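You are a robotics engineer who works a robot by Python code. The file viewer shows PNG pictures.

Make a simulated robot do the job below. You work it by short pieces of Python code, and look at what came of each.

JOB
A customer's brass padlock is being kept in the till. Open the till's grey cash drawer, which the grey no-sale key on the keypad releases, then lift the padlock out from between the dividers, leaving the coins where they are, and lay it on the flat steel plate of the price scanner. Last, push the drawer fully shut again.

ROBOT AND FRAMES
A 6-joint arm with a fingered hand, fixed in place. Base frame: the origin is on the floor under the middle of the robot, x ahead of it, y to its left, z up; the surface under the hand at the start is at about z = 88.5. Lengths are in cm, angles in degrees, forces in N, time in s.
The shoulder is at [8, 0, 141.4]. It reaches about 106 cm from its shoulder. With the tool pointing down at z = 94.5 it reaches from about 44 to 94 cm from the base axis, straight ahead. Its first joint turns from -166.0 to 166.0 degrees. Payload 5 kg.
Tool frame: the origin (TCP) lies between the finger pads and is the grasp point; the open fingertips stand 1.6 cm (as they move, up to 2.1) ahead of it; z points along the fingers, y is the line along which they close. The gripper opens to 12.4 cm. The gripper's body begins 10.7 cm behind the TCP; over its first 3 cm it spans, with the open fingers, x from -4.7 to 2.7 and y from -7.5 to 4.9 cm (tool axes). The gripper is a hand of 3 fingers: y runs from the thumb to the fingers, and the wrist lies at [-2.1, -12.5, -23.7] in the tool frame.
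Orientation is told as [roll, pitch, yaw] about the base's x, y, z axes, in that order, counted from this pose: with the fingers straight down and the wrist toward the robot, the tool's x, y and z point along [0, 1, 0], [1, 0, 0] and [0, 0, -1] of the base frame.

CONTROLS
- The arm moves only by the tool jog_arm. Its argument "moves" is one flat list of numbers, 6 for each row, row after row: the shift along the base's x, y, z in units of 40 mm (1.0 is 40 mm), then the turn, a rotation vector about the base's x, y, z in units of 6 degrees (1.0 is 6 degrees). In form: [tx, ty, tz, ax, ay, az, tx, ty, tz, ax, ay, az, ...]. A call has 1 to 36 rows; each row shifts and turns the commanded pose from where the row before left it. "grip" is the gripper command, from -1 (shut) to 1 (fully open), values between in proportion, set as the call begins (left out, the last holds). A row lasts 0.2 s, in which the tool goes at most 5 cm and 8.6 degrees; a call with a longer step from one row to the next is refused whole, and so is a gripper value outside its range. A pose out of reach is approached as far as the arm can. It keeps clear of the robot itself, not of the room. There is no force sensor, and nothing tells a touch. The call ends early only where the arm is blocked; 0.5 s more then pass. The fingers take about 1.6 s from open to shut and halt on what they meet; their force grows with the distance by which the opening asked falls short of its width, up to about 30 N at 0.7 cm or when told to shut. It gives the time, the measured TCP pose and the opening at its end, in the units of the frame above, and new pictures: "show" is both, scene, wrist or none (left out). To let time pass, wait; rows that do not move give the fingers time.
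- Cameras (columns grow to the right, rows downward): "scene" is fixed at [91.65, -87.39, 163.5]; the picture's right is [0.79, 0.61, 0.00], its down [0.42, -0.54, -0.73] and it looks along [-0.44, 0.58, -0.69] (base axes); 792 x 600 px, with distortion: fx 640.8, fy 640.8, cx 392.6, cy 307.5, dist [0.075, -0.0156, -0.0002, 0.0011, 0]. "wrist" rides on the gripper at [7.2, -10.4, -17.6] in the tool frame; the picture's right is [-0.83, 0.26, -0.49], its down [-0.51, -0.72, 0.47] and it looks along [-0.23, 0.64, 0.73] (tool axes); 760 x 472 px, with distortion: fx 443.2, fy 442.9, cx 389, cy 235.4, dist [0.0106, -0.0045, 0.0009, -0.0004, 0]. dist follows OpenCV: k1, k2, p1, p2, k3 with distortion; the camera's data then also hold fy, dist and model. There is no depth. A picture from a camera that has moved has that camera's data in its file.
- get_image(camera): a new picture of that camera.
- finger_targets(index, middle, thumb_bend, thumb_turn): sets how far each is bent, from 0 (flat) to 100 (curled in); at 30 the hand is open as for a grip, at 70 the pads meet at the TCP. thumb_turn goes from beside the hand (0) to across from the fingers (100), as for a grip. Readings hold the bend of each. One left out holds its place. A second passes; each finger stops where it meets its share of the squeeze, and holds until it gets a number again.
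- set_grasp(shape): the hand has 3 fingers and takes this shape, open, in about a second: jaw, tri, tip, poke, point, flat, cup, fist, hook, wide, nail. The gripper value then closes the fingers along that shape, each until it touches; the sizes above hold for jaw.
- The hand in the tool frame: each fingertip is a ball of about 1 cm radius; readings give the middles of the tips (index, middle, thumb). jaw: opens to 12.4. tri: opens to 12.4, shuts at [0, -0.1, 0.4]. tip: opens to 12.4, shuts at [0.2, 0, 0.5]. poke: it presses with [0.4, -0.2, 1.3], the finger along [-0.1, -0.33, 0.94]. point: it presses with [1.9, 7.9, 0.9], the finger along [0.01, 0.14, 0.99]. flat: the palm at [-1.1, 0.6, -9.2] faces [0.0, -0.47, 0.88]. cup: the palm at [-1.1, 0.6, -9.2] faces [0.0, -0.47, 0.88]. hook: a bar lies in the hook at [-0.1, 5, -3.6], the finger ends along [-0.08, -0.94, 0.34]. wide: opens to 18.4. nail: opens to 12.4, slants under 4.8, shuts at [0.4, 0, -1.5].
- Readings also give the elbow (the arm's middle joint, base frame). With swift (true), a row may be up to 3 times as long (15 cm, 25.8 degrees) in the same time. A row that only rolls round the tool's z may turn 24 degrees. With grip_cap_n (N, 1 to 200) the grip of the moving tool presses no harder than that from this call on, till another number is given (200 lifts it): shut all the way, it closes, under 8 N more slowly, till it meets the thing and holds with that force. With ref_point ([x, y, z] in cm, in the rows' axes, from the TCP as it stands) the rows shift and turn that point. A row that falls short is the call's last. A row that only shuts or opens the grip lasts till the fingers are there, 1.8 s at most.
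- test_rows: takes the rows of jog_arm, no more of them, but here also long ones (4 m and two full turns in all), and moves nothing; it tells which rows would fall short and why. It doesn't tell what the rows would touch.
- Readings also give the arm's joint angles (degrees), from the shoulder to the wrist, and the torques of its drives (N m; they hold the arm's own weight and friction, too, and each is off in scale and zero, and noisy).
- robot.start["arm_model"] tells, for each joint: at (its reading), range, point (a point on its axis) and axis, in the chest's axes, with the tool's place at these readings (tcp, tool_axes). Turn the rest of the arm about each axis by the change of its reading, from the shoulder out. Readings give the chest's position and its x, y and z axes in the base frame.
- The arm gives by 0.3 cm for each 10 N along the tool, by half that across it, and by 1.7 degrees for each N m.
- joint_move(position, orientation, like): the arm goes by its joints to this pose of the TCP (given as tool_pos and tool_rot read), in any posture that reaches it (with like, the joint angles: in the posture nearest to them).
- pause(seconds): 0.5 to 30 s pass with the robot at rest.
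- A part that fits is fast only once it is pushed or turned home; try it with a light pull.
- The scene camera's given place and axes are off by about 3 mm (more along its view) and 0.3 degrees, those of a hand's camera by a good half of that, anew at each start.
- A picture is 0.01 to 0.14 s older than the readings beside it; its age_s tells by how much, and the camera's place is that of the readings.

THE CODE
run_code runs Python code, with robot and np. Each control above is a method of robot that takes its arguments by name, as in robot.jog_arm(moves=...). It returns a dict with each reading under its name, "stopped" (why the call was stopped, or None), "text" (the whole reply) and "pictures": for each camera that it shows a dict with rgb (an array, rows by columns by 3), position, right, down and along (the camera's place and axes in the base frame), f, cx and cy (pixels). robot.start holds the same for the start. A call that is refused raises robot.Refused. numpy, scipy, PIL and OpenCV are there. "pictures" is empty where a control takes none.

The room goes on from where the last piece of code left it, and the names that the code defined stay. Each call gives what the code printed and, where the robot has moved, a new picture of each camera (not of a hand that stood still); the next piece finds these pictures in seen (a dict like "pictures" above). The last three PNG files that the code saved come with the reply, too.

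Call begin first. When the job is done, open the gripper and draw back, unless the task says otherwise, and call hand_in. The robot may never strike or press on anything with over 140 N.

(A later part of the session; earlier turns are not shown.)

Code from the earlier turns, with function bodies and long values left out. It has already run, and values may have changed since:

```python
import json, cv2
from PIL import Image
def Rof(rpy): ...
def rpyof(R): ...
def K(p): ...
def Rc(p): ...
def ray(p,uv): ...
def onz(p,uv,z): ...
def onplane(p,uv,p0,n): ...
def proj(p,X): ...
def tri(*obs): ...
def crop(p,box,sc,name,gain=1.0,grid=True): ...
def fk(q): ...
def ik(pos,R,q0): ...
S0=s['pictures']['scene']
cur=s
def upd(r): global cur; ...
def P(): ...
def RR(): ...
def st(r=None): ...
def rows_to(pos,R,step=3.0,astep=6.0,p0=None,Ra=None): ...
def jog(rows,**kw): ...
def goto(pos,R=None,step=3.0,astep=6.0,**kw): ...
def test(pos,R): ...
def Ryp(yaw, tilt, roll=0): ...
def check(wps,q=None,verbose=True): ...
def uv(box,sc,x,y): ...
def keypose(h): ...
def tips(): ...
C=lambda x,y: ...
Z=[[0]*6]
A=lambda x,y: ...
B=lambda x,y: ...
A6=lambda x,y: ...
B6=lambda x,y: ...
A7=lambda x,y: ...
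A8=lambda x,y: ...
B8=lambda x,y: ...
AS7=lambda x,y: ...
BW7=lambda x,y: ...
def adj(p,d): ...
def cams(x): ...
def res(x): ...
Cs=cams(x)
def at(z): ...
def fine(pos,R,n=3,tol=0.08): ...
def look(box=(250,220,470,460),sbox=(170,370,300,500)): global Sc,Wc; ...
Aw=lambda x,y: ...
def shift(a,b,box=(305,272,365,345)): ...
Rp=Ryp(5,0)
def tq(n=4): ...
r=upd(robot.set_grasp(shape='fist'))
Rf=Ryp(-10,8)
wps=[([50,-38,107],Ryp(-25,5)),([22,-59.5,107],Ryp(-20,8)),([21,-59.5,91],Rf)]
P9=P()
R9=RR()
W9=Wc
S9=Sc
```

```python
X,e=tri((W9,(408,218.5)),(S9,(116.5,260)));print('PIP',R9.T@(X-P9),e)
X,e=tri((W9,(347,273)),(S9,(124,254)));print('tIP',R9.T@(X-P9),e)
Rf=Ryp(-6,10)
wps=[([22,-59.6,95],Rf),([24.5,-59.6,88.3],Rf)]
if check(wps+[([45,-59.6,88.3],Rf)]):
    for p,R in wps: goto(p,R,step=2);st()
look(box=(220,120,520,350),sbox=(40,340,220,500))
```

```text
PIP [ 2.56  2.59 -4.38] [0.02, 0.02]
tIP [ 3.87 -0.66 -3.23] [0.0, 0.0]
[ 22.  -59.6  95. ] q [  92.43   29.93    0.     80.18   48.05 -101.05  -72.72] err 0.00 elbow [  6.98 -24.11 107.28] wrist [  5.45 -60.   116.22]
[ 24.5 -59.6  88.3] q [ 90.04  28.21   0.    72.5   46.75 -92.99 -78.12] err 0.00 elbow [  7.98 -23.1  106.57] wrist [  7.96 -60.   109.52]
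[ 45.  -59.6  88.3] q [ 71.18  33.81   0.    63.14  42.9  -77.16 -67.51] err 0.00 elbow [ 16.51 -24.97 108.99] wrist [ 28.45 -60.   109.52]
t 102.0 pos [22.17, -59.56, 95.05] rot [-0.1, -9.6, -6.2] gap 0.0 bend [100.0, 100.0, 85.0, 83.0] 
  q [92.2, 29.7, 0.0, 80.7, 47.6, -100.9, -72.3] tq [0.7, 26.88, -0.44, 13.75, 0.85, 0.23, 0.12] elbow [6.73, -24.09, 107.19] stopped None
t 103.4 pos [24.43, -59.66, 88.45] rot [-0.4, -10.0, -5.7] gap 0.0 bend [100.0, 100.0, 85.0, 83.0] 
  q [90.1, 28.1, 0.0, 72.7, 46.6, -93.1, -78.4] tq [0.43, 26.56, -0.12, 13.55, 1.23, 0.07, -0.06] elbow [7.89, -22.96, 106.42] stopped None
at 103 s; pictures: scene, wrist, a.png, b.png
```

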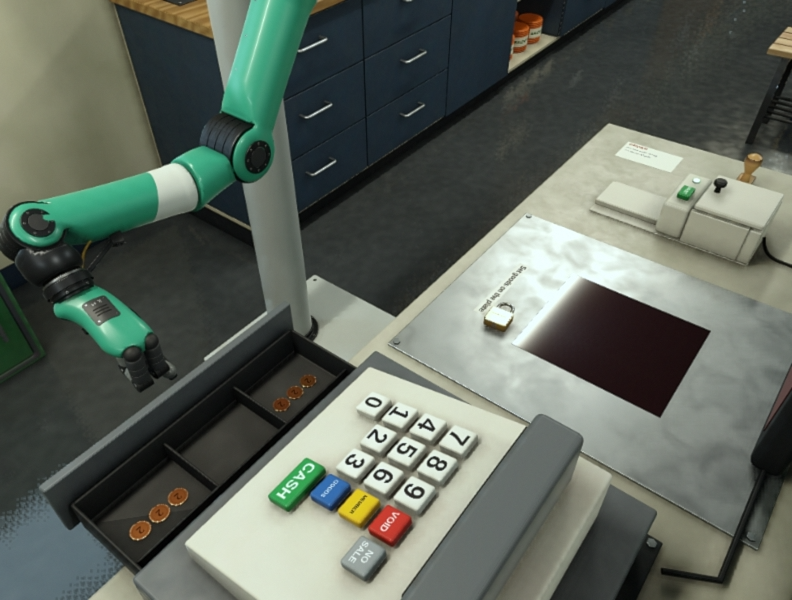

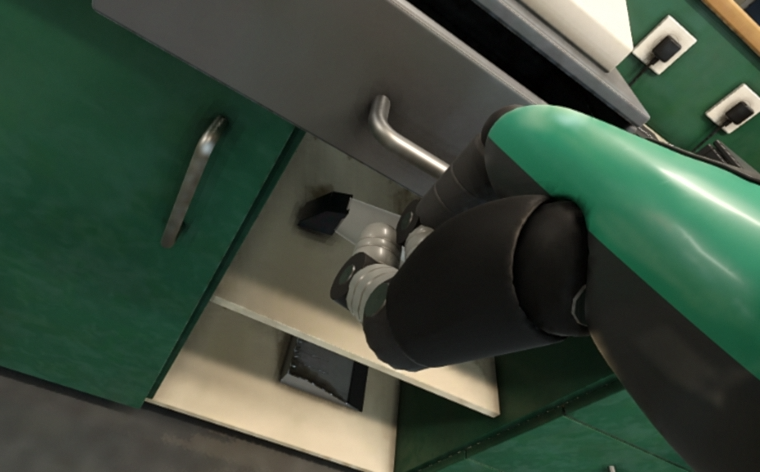

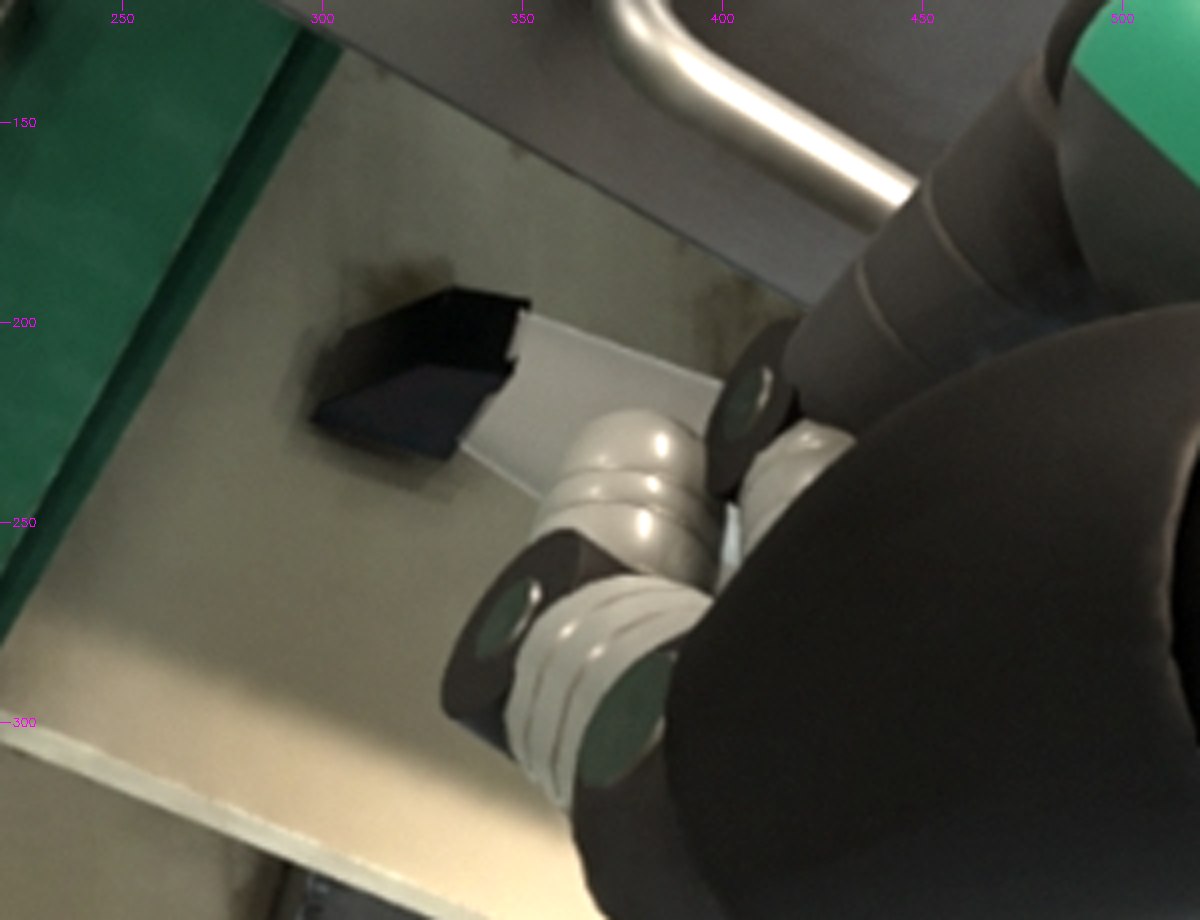

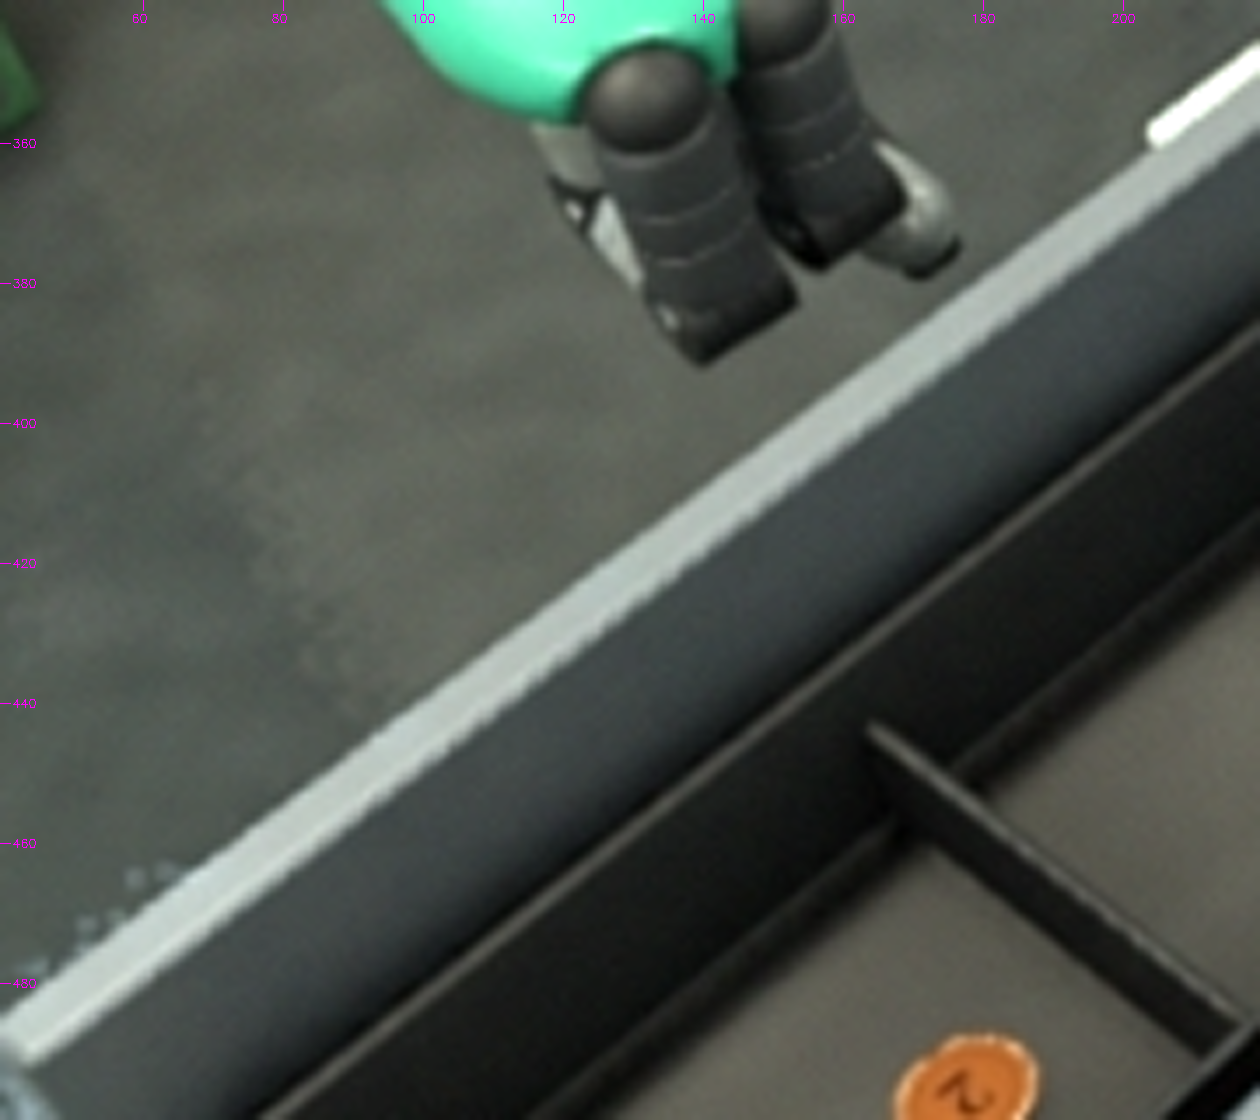

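```python
print(tri((Wc,(382,101)),(Cs['6'],A6(435,828)),(W9,(235,255))))
print('counter edge',tri((Cs['4'],(200,336)),(Cs['4'],(200,336.01))) if 0 else onz(Cs['4'],(200,326),88.2), onz(Cs['7'],(247,100),88.2))
goto([26.5,-59.6,87.6],Rf,step=1);st()
goto([33,-59.6,87.6],Rf,step=0.5);st();print(cur['fingertips'])
look(box=(220,120,520,350),sbox=(100,370,280,530))
```

```text
(array([ 34.65, -54.93,  92.97]), [0.04, 0.05, 0.02])
counter edge [ 43.61 -58.56  88.2 ] [ 43.95 -96.61  88.2 ]
t 104.4 pos [26.6, -59.61, 87.44] rot [0.2, -10.2, -6.4] gap 0.0 bend [100.0, 100.0, 85.0, 83.0] 
  q [88.2, 28.2, 0.0, 71.0, 46.6, -90.6, -77.6] tq [1.2, 26.12, 0.19, 13.49, 1.4, 0.14, -0.09] elbow [8.76, -23.1, 106.83] stopped None
t 107.5 pos [32.88, -59.56, 87.51] rot [-0.2, -10.1, -5.5] gap 0.0 bend [100.0, 100.0, 85.0, 83.0] 
  q [82.0, 29.2, 0.0, 69.6, 45.5, -86.2, -74.3] tq [0.61, 26.76, 0.32, 14.14, 1.39, 0.18, -0.01] elbow [11.34, -23.3, 106.97] stopped None
[[0.88, -0.71, -6.98], [-1.4, -0.93, -6.89], [2.62, 1.97, -2.38]]
at 107 s; pictures: scene, wrist, a.png, b.png
```

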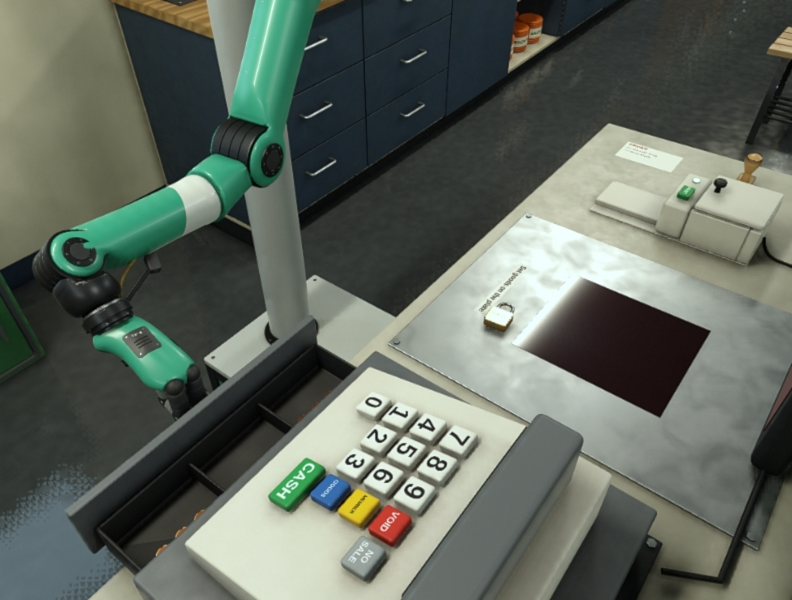

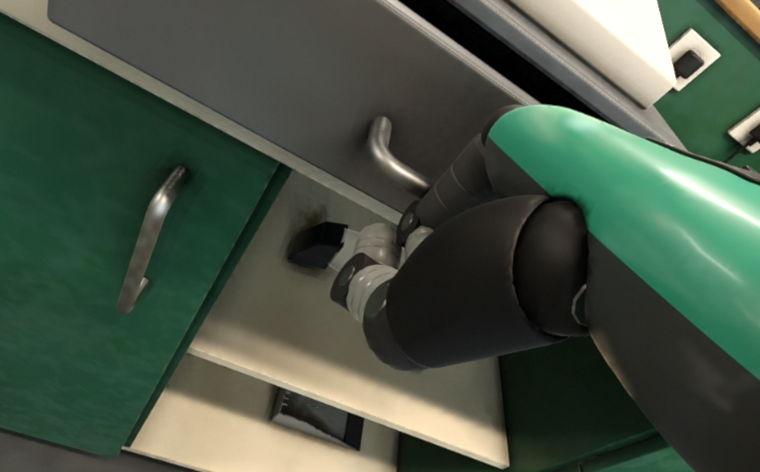

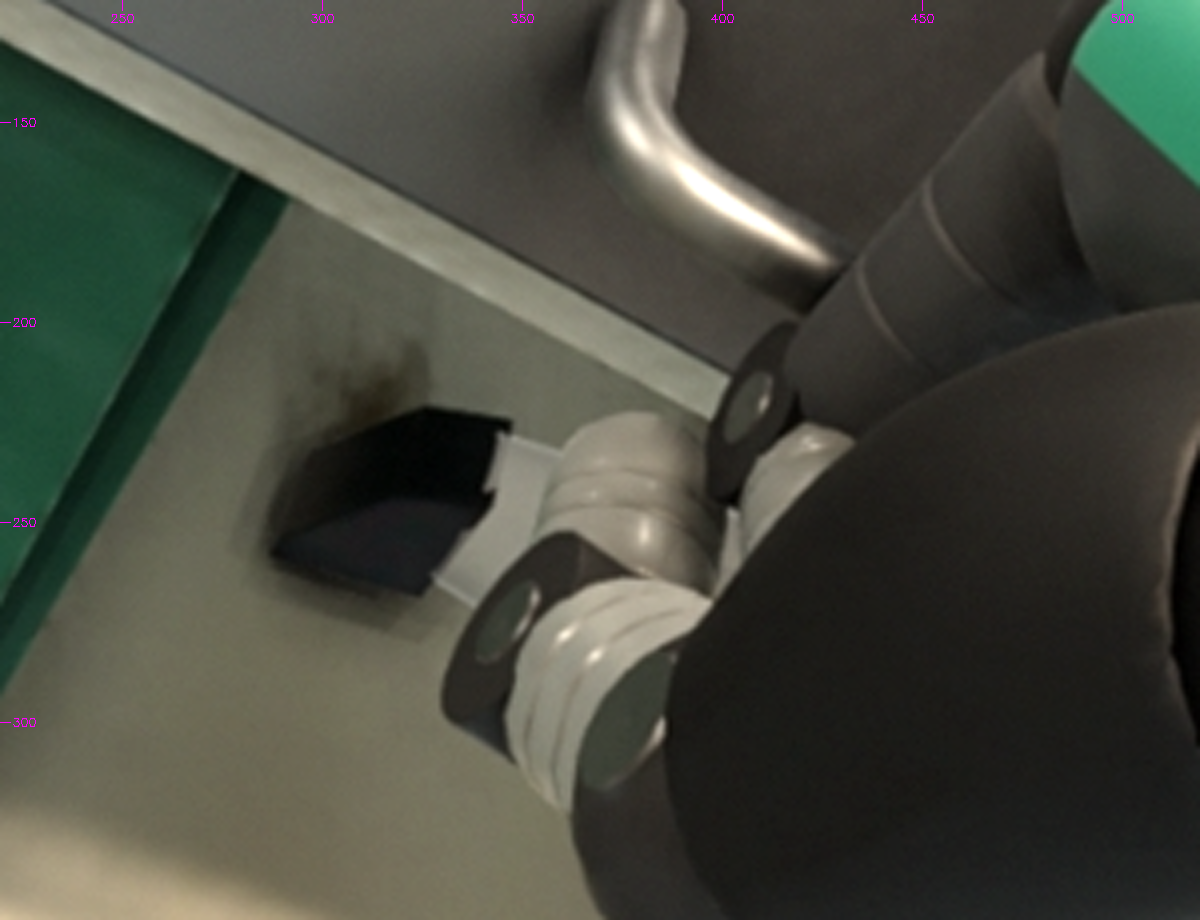

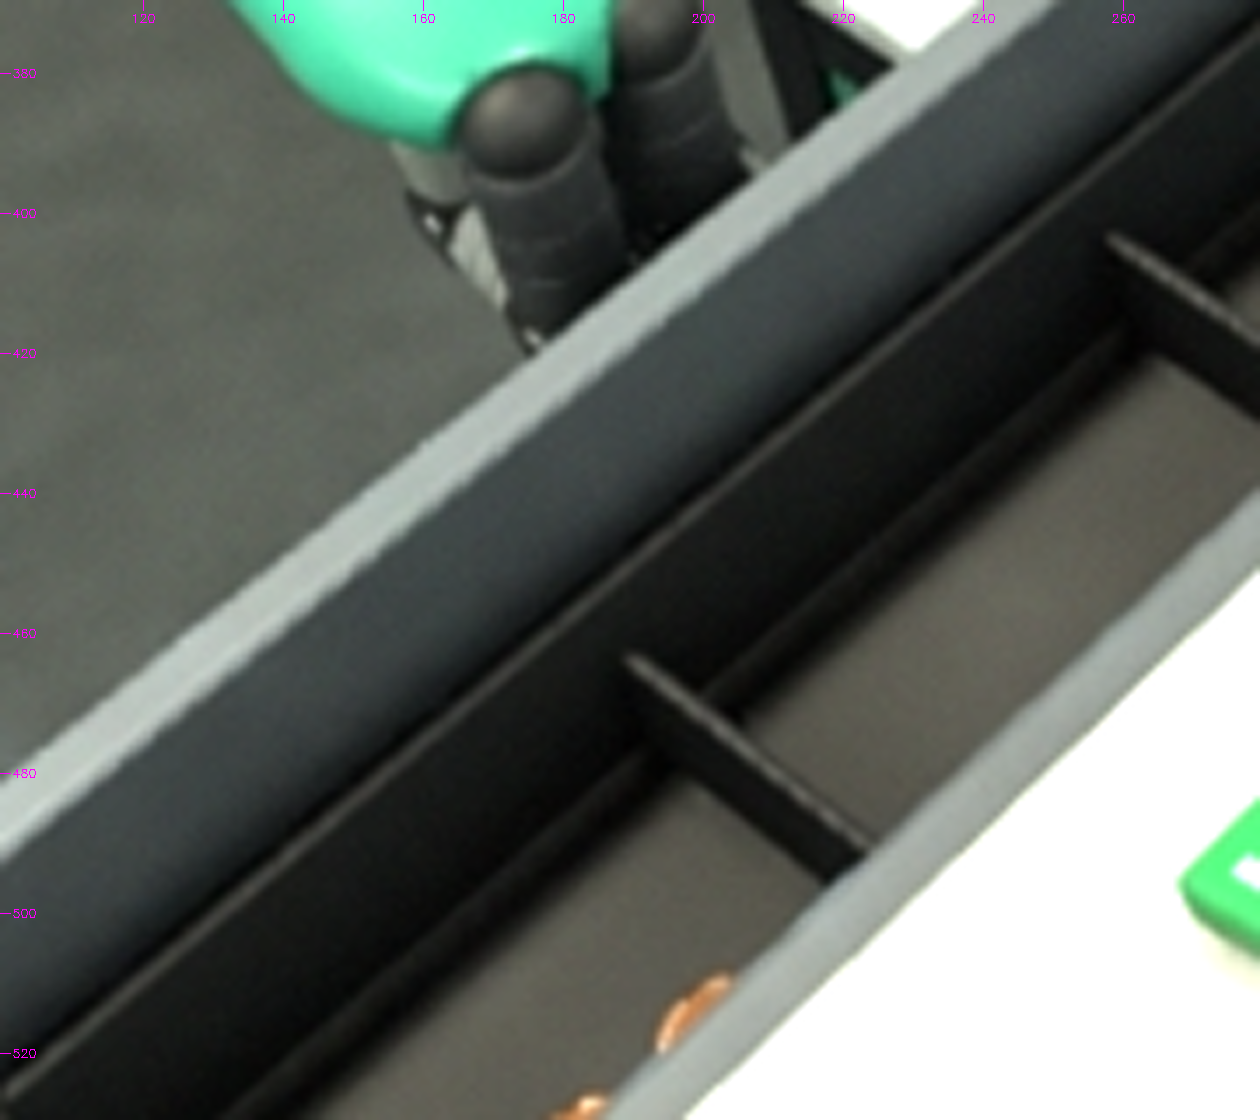

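```python
d0=onz(Cs['S'],(164.5,443.5),92.5);d1=onz(Cs['S'],uv((100,370),7,628,657),92.5);print(d0,d1)
pl0=tri((Cs['3'],(221.5,412)),(Cs['4'],(150,224)))[0];print('shut post',pl0,onz(Cs['3'],(221.5,412),93.0),onz(Cs['4'],(150,224),93.0))
moved=d1[0]-d0[0];print('moved',moved,'TCP at shut ~',P()[0]+16-moved)
xs=P()[0]+16-moved
goto([xs-1.6,-59.6,87.9],Rf,step=0.5);st();print(cur['fingertips'])
look(box=(220,20,520,250),sbox=(100,370,380,600))
```

```text
[ 37.28 -65.95  92.5 ] [ 42.27 -65.98  92.5 ]
shut post [ 50.54 -54.92  93.15] [ 50.57 -54.93  93.  ] [ 50.68 -55.01  93.  ]
moved 4.990192604219416 TCP at shut ~ 43.889807395780586
t 111.8 pos [42.41, -59.63, 88.06] rot [0.2, -9.9, -6.1] gap 11.92 bend [100.0, 100.0, 85.0, 83.0] 
  q [73.4, 32.6, 0.0, 64.8, 43.3, -79.1, -68.6] tq [0.04, 28.43, 0.16, 13.71, 1.32, 0.62, -0.12] elbow [15.22, -24.73, 108.45] stopped None
[[0.9, -0.56, -6.91], [-1.18, -0.88, -6.98], [2.57, 1.9, -2.31]]
at 112 s; pictures: scene, wrist, a.png, b.png
```

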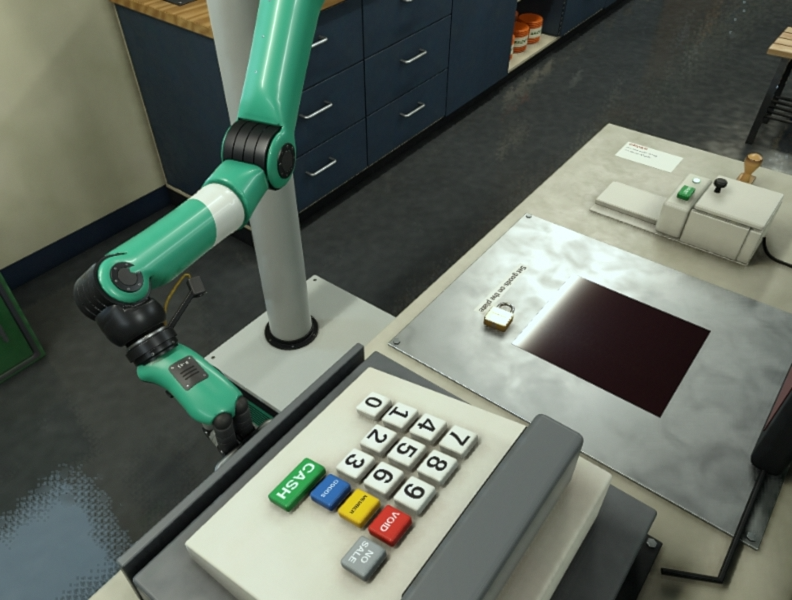

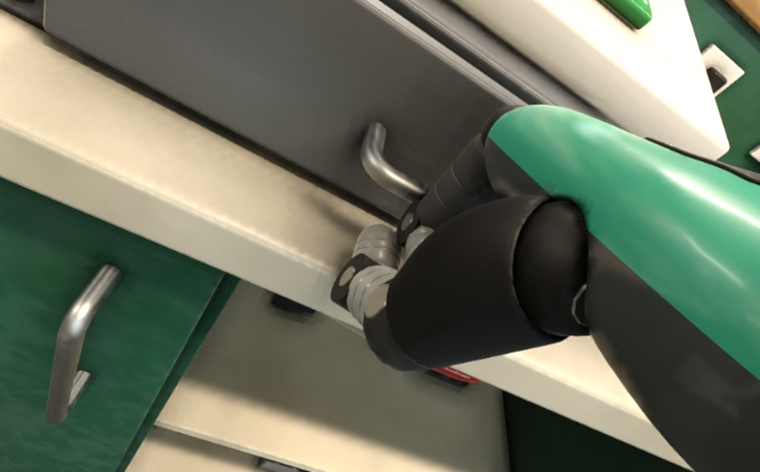

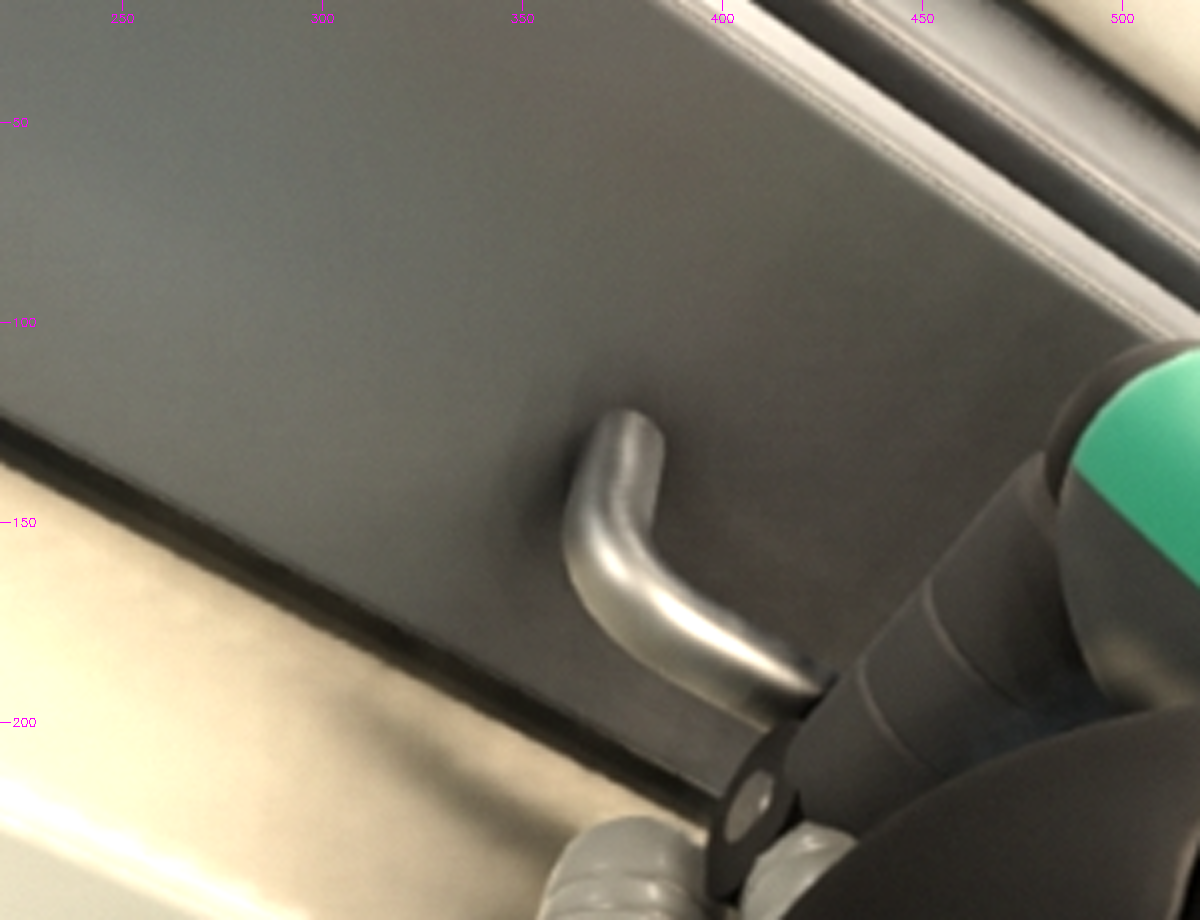

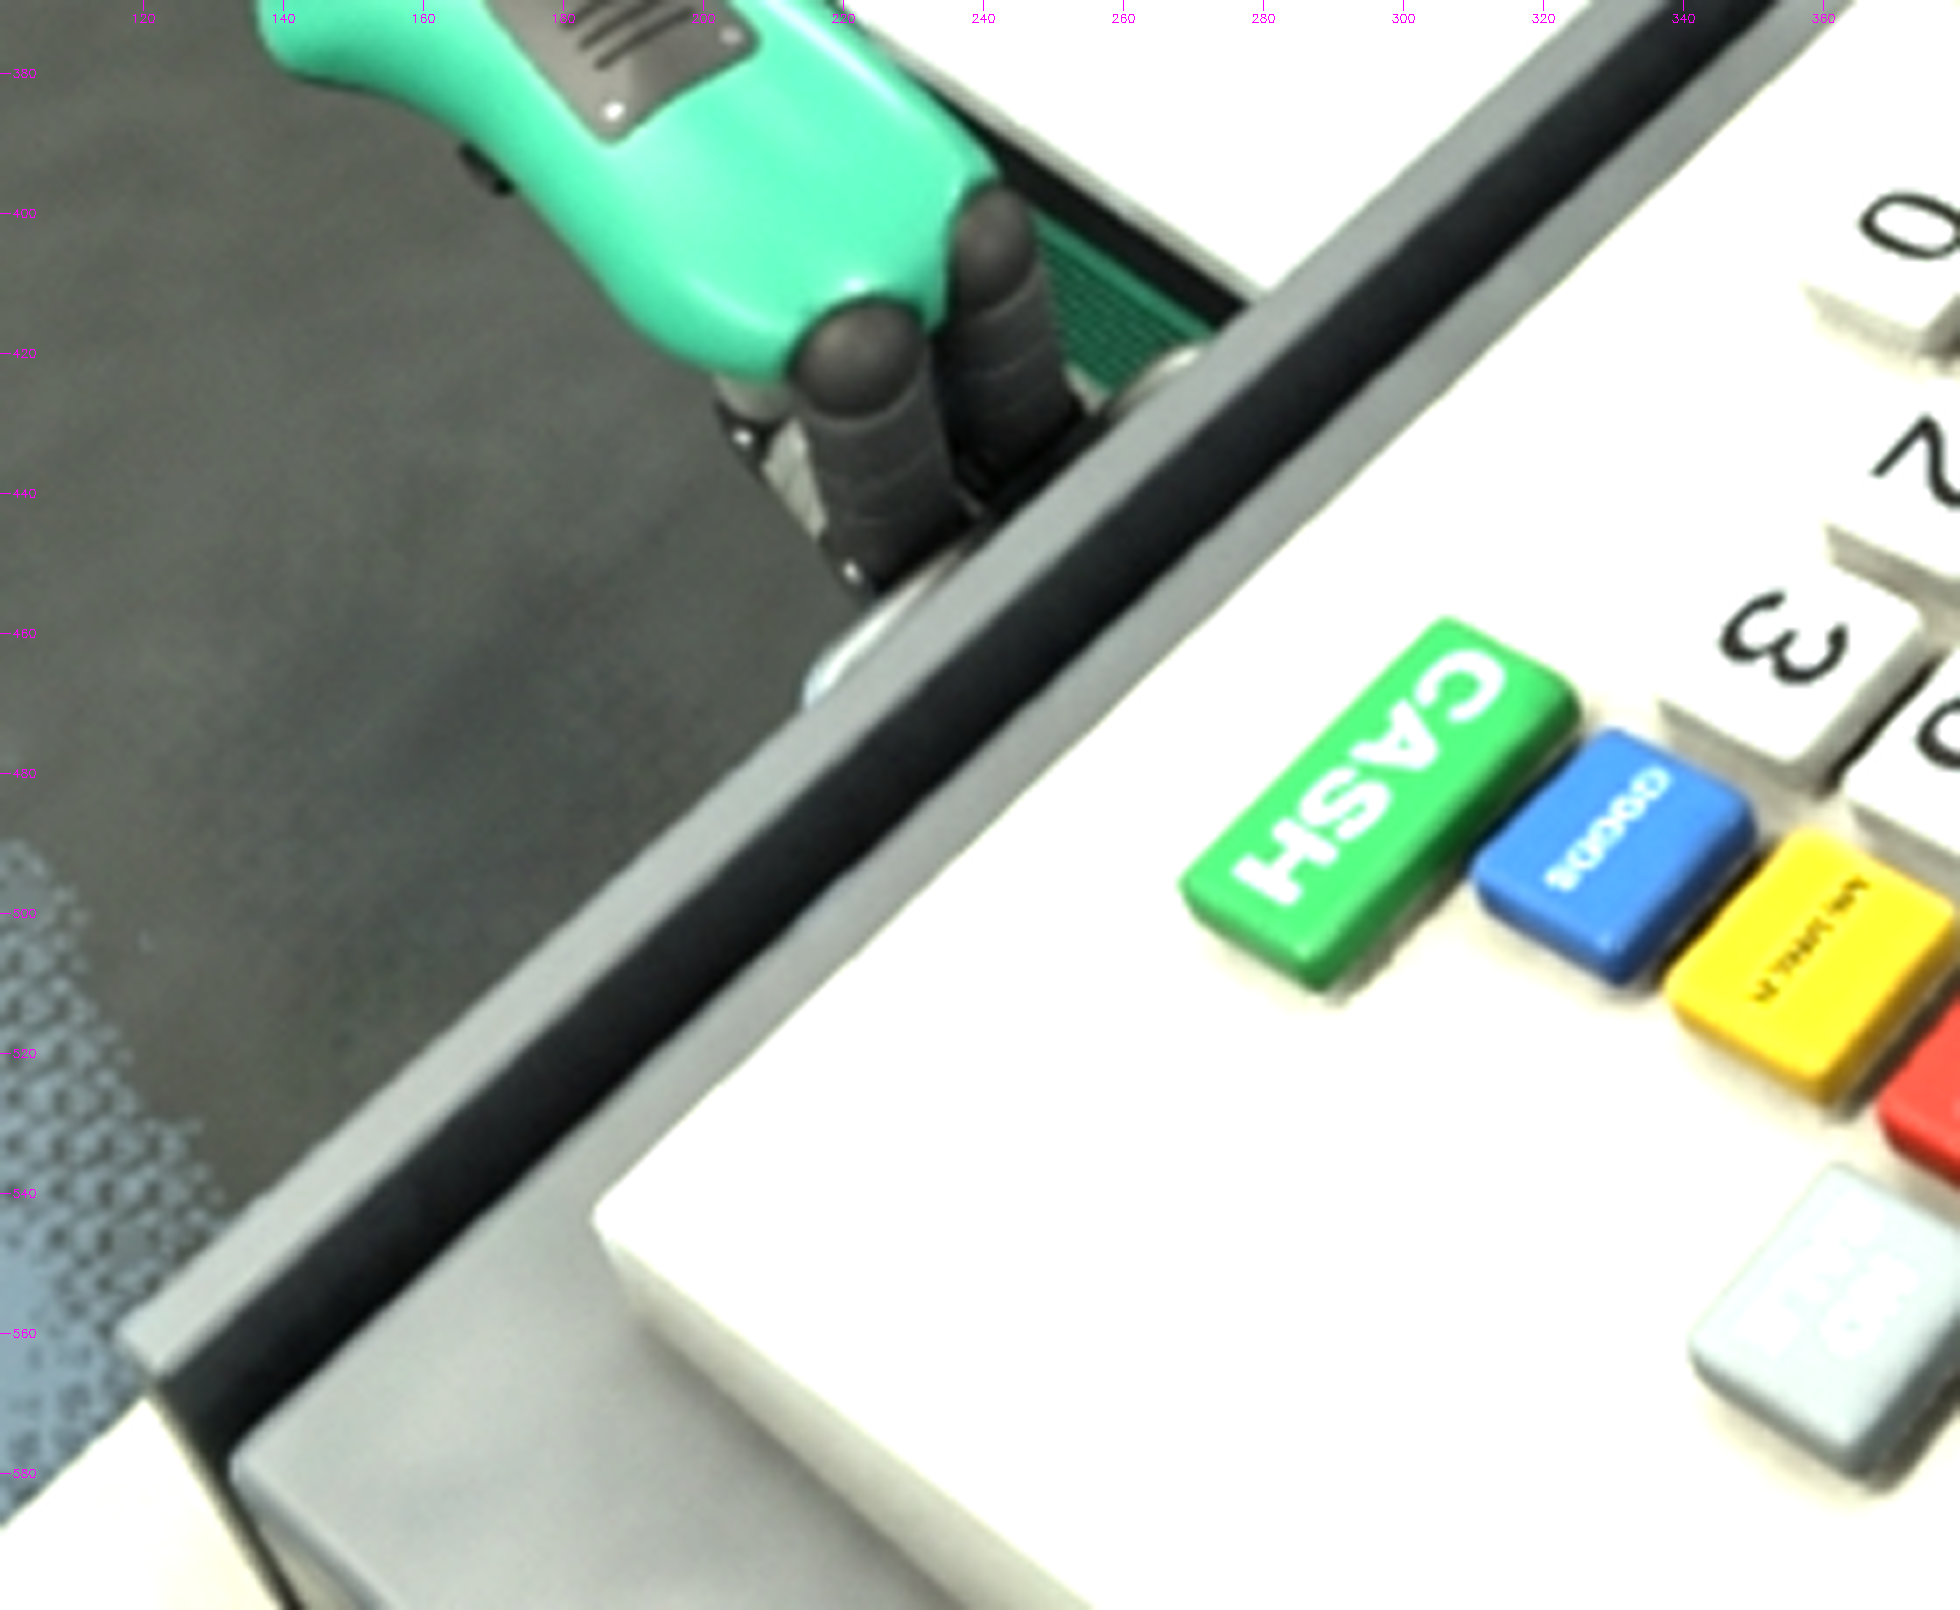

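```python
def cmp(name='a.png'):
    g=robot.get_image(camera='scene')['pictures']['scene']['rgb'];a=S0['rgb']
    f=lambda im,b:cv2.resize(np.clip(im[b[1]:b[3],b[0]:b[2]]*1.3,0,255).astype(np.uint8),None,fx=8,fy=8,interpolation=cv2.INTER_CUBIC)
    b1=(110,535,180,595);b2=(335,330,405,390)
    Image.fromarray(np.vstack([np.hstack([f(a,b1),f(g,b1)]),np.hstack([f(a,b2),f(g,b2)])])).save(name)
t0=tq(2);print(t0)
for i in range(7):
    jog([[0.2/4,0,0,0,0,0]]*2);t=tq(2);print(cur['tool_pos'],cur['tool_rot'],t,cur['fingertips'][:2])
    if abs(t[0]-t0[0])>6 or P()[0]>44.5: break
cmp()
```

```text
[ 0.53 28.78 -0.28 13.3   1.12  0.35  0.  ]
[42.83, -59.67, 88.0] [0.2, -9.9, -6.2] [ 0.46 29.33  0.35 13.9   1.12  0.28 -0.02] [[0.89, -0.66, -7.0], [-1.18, -0.88, -6.98]]
[43.15, -59.7, 87.91] [0.2, -9.9, -6.2] [ 0.18 29.04 -0.47 13.37  1.16  0.3  -0.02] [[0.74, -0.73, -7.04], [-1.18, -0.88, -6.98]]
[43.63, -59.64, 87.88] [0.3, -9.8, -6.2] [-0.09 28.7   0.12 14.37  1.33  0.3  -0.01] [[0.84, -0.67, -7.01], [-1.18, -0.88, -6.98]]
[43.97, -59.62, 87.97] [0.2, -9.9, -6.1] [ 0.53 29.32 -0.24 14.53  1.19  0.48  0.07] [[0.84, -0.65, -7.08], [-1.18, -0.88, -6.98]]
[44.09, -59.56, 87.88] [0.4, -10.7, -6.2] [-7.33 32.59 -0.23 15.28  4.06  1.01  0.32] [[0.94, -0.55, -7.06], [-1.39, -0.95, -6.91]]
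at 121 s; pictures: scene, wrist, a.png
```

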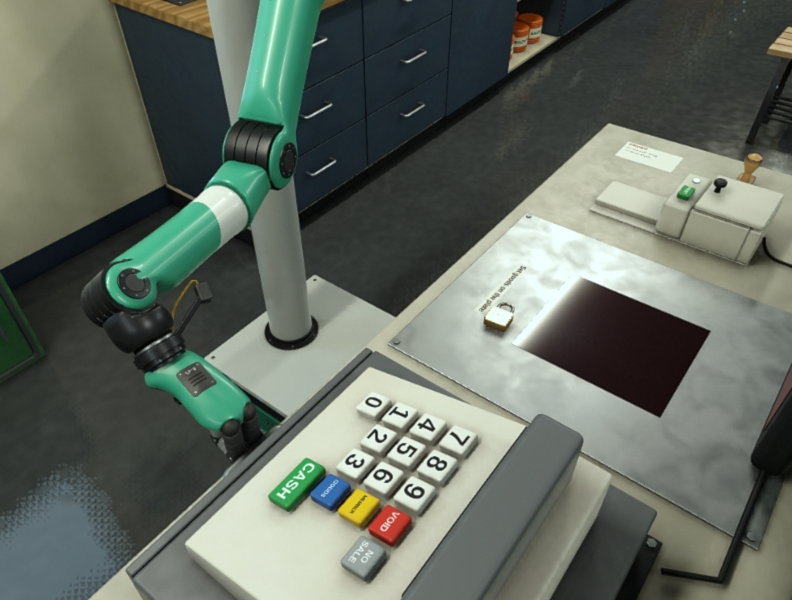

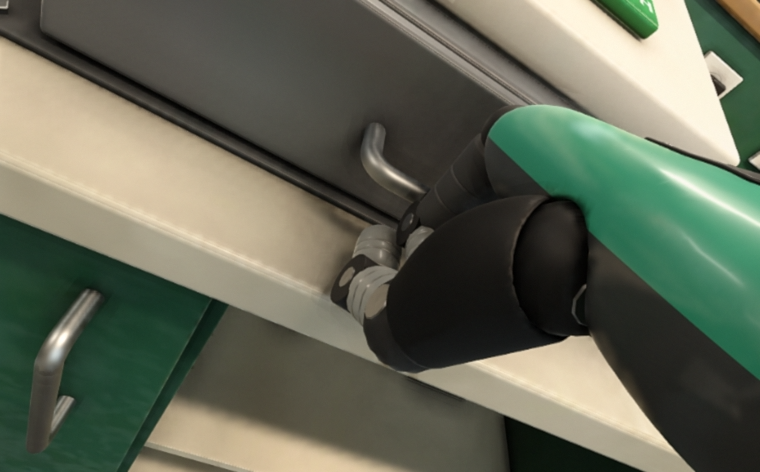

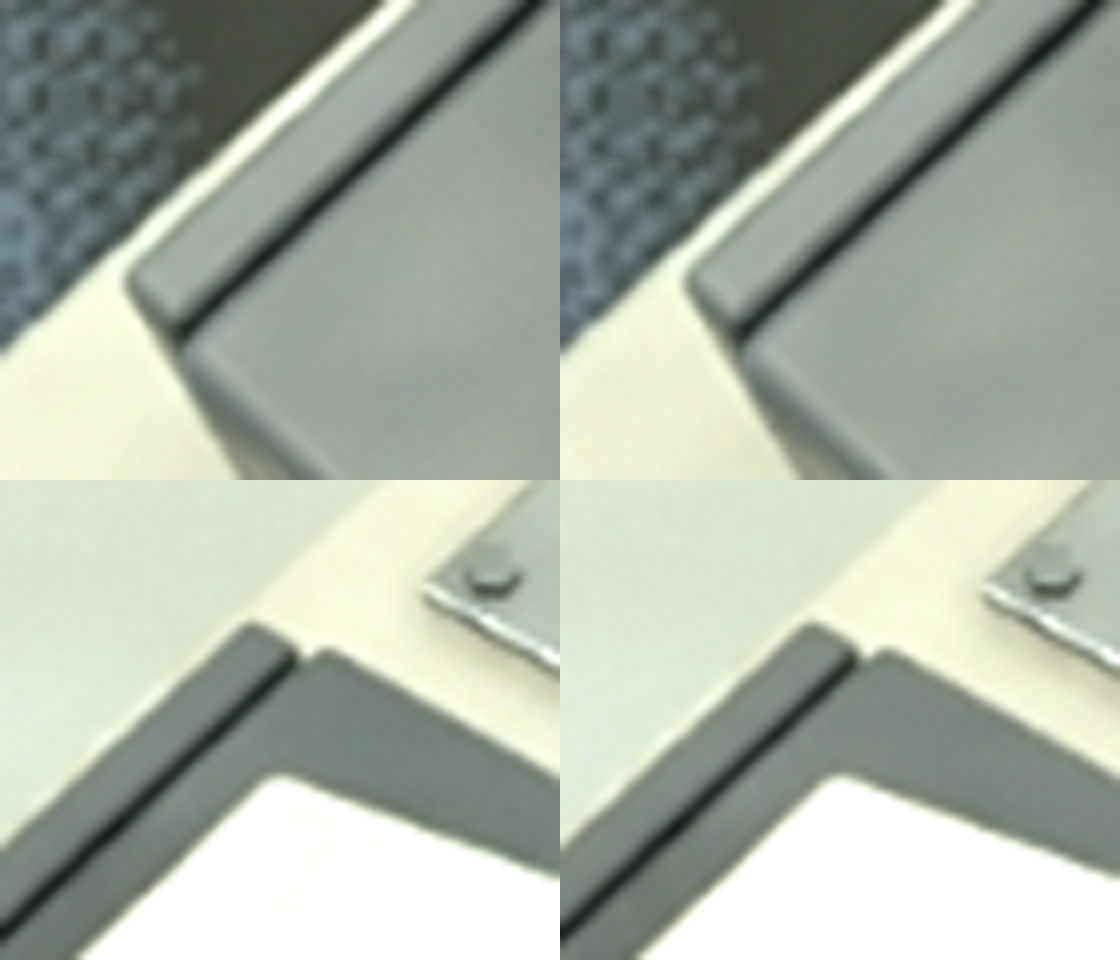

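```python
goto([41,-59.6,88.1],Rf,step=0.4);st()
upd(robot.pause(seconds=2));cmp()
```

```text
t 123.2 pos [41.23, -59.73, 88.19] rot [-0.1, -9.1, -6.1] gap 0.0 bend [100.0, 100.0, 84.0, 84.0] 
  q [74.2, 32.0, 0.0, 66.4, 42.6, -80.4, -68.6] tq [1.21, 28.74, -0.61, 13.95, 1.05, 0.27, -0.14] elbow [15.11, -24.46, 107.99] stopped None
at 125 s; pictures: scene, wrist, a.png
```

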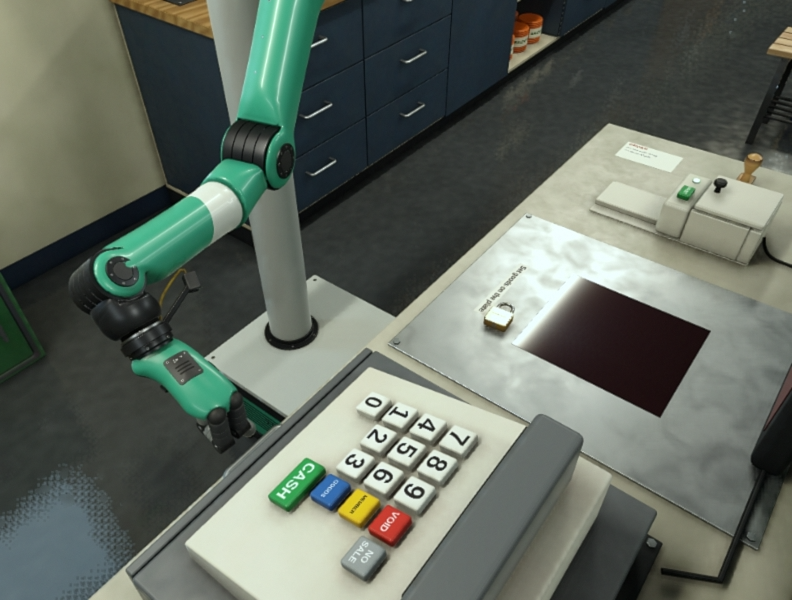

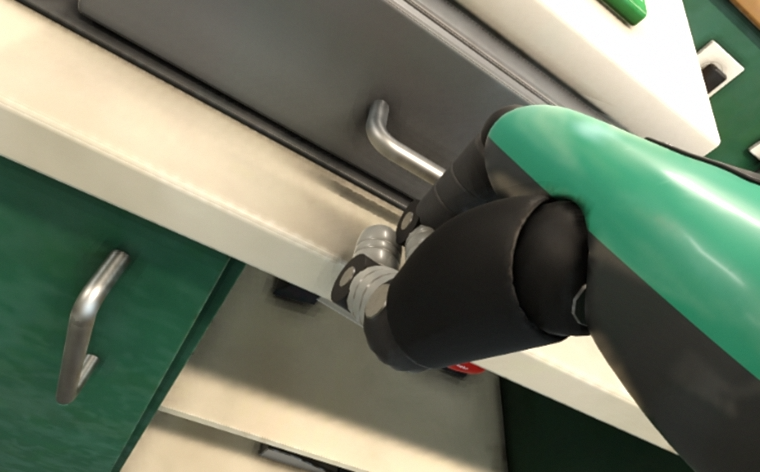

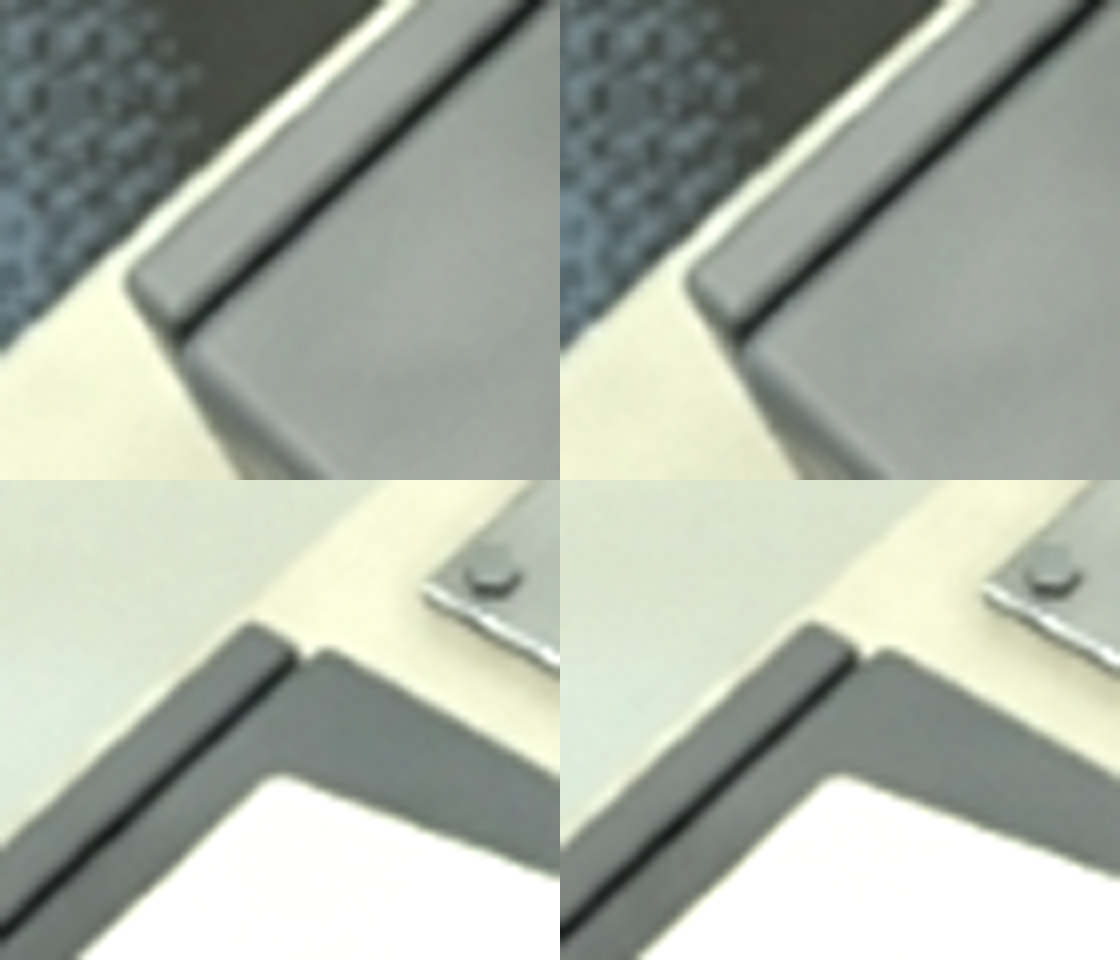

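```python
wps=[([32,-59.6,90],Rf),([31,-56,114],Ryp(-35,12))]
if check(wps):
    for p,R in wps: goto(p,R,step=2.5);st()
upd(robot.set_grasp(shape='jaw'));jog(Z,grip=1,grip_cap_n=200);upd(robot.pause(seconds=3));st();cmp()
```

```text
[ 32.  -59.6  90. ] q [ 82.92  29.19   0.    73.54  45.43 -89.36 -71.83] err 0.00 elbow [ 10.92 -23.51 106.97] wrist [ 15.45 -60.   111.22]
[ 31. -56. 114.] q [  80.83   29.42    0.    114.85   33.75 -103.04  -25.45] err 0.00 elbow [ 11.8  -23.53 107.07] wrist [ 15.73 -47.91 134.64]
t 126.5 pos [32.11, -59.66, 89.86] rot [-0.2, -9.9, -6.1] gap 0.0 bend [100.0, 100.0, 84.0, 84.0] 
  q [82.8, 29.1, 0.0, 73.6, 45.1, -89.0, -71.8] tq [2.12, 27.39, -0.55, 14.5, 1.04, 0.14, 0.13] elbow [11.18, -23.3, 106.91] stopped None
t 129.0 pos [31.0, -55.89, 114.07] rot [0.2, -12.1, -35.1] gap 0.0 bend [100.0, 100.0, 84.0, 84.0] 
  q [80.8, 29.4, 0.0, 115.1, 33.8, -103.1, -25.2] tq [1.33, 25.52, -0.53, 11.17, 0.29, 1.54, -0.12] elbow [12.0, -23.65, 107.11] stopped None
t 133.3 pos [30.99, -55.91, 114.05] rot [0.1, -12.1, -35.2] gap 12.28 bend [30.0, 30.0, 30.0, 97.0] 
  q [80.8, 29.4, 0.0, 115.0, 33.9, -103.1, -25.2] tq [1.38, 25.36, 0.32, 11.38, 0.17, 1.46, -0.05] elbow [12.0, -23.65, 107.11] stopped None
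at 133 s; pictures: scene, wrist, a.png
```

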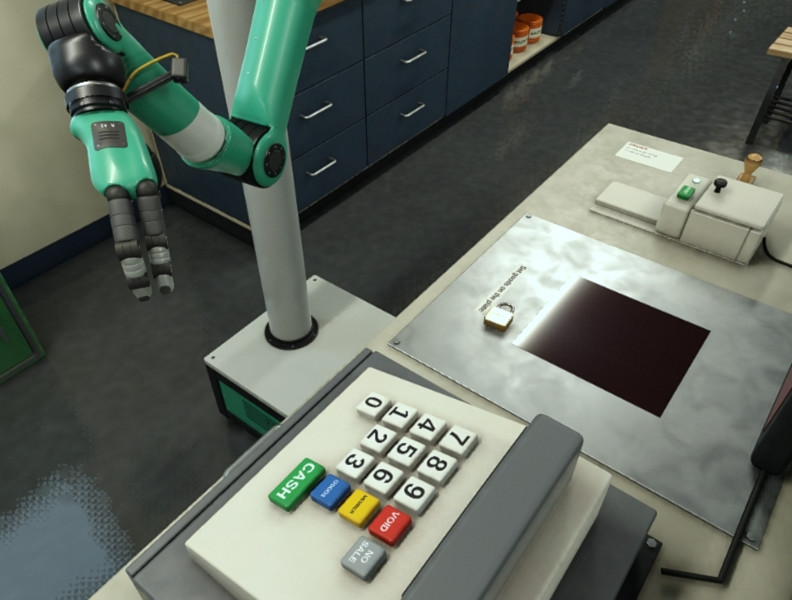

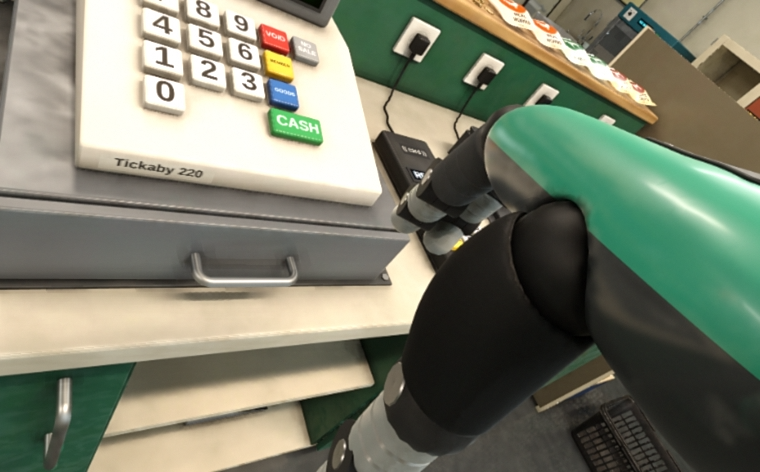

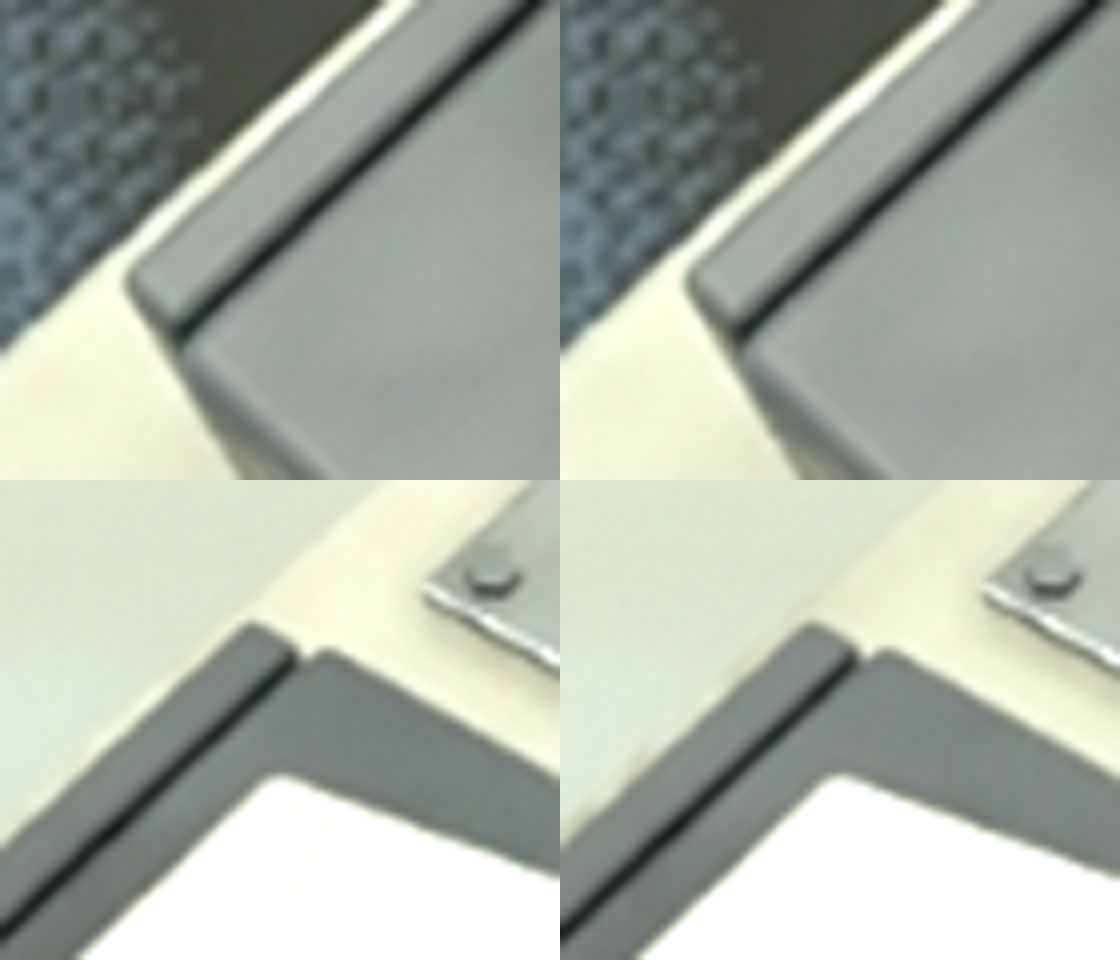

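Request:
hand_in()

```text
Handed in.
```

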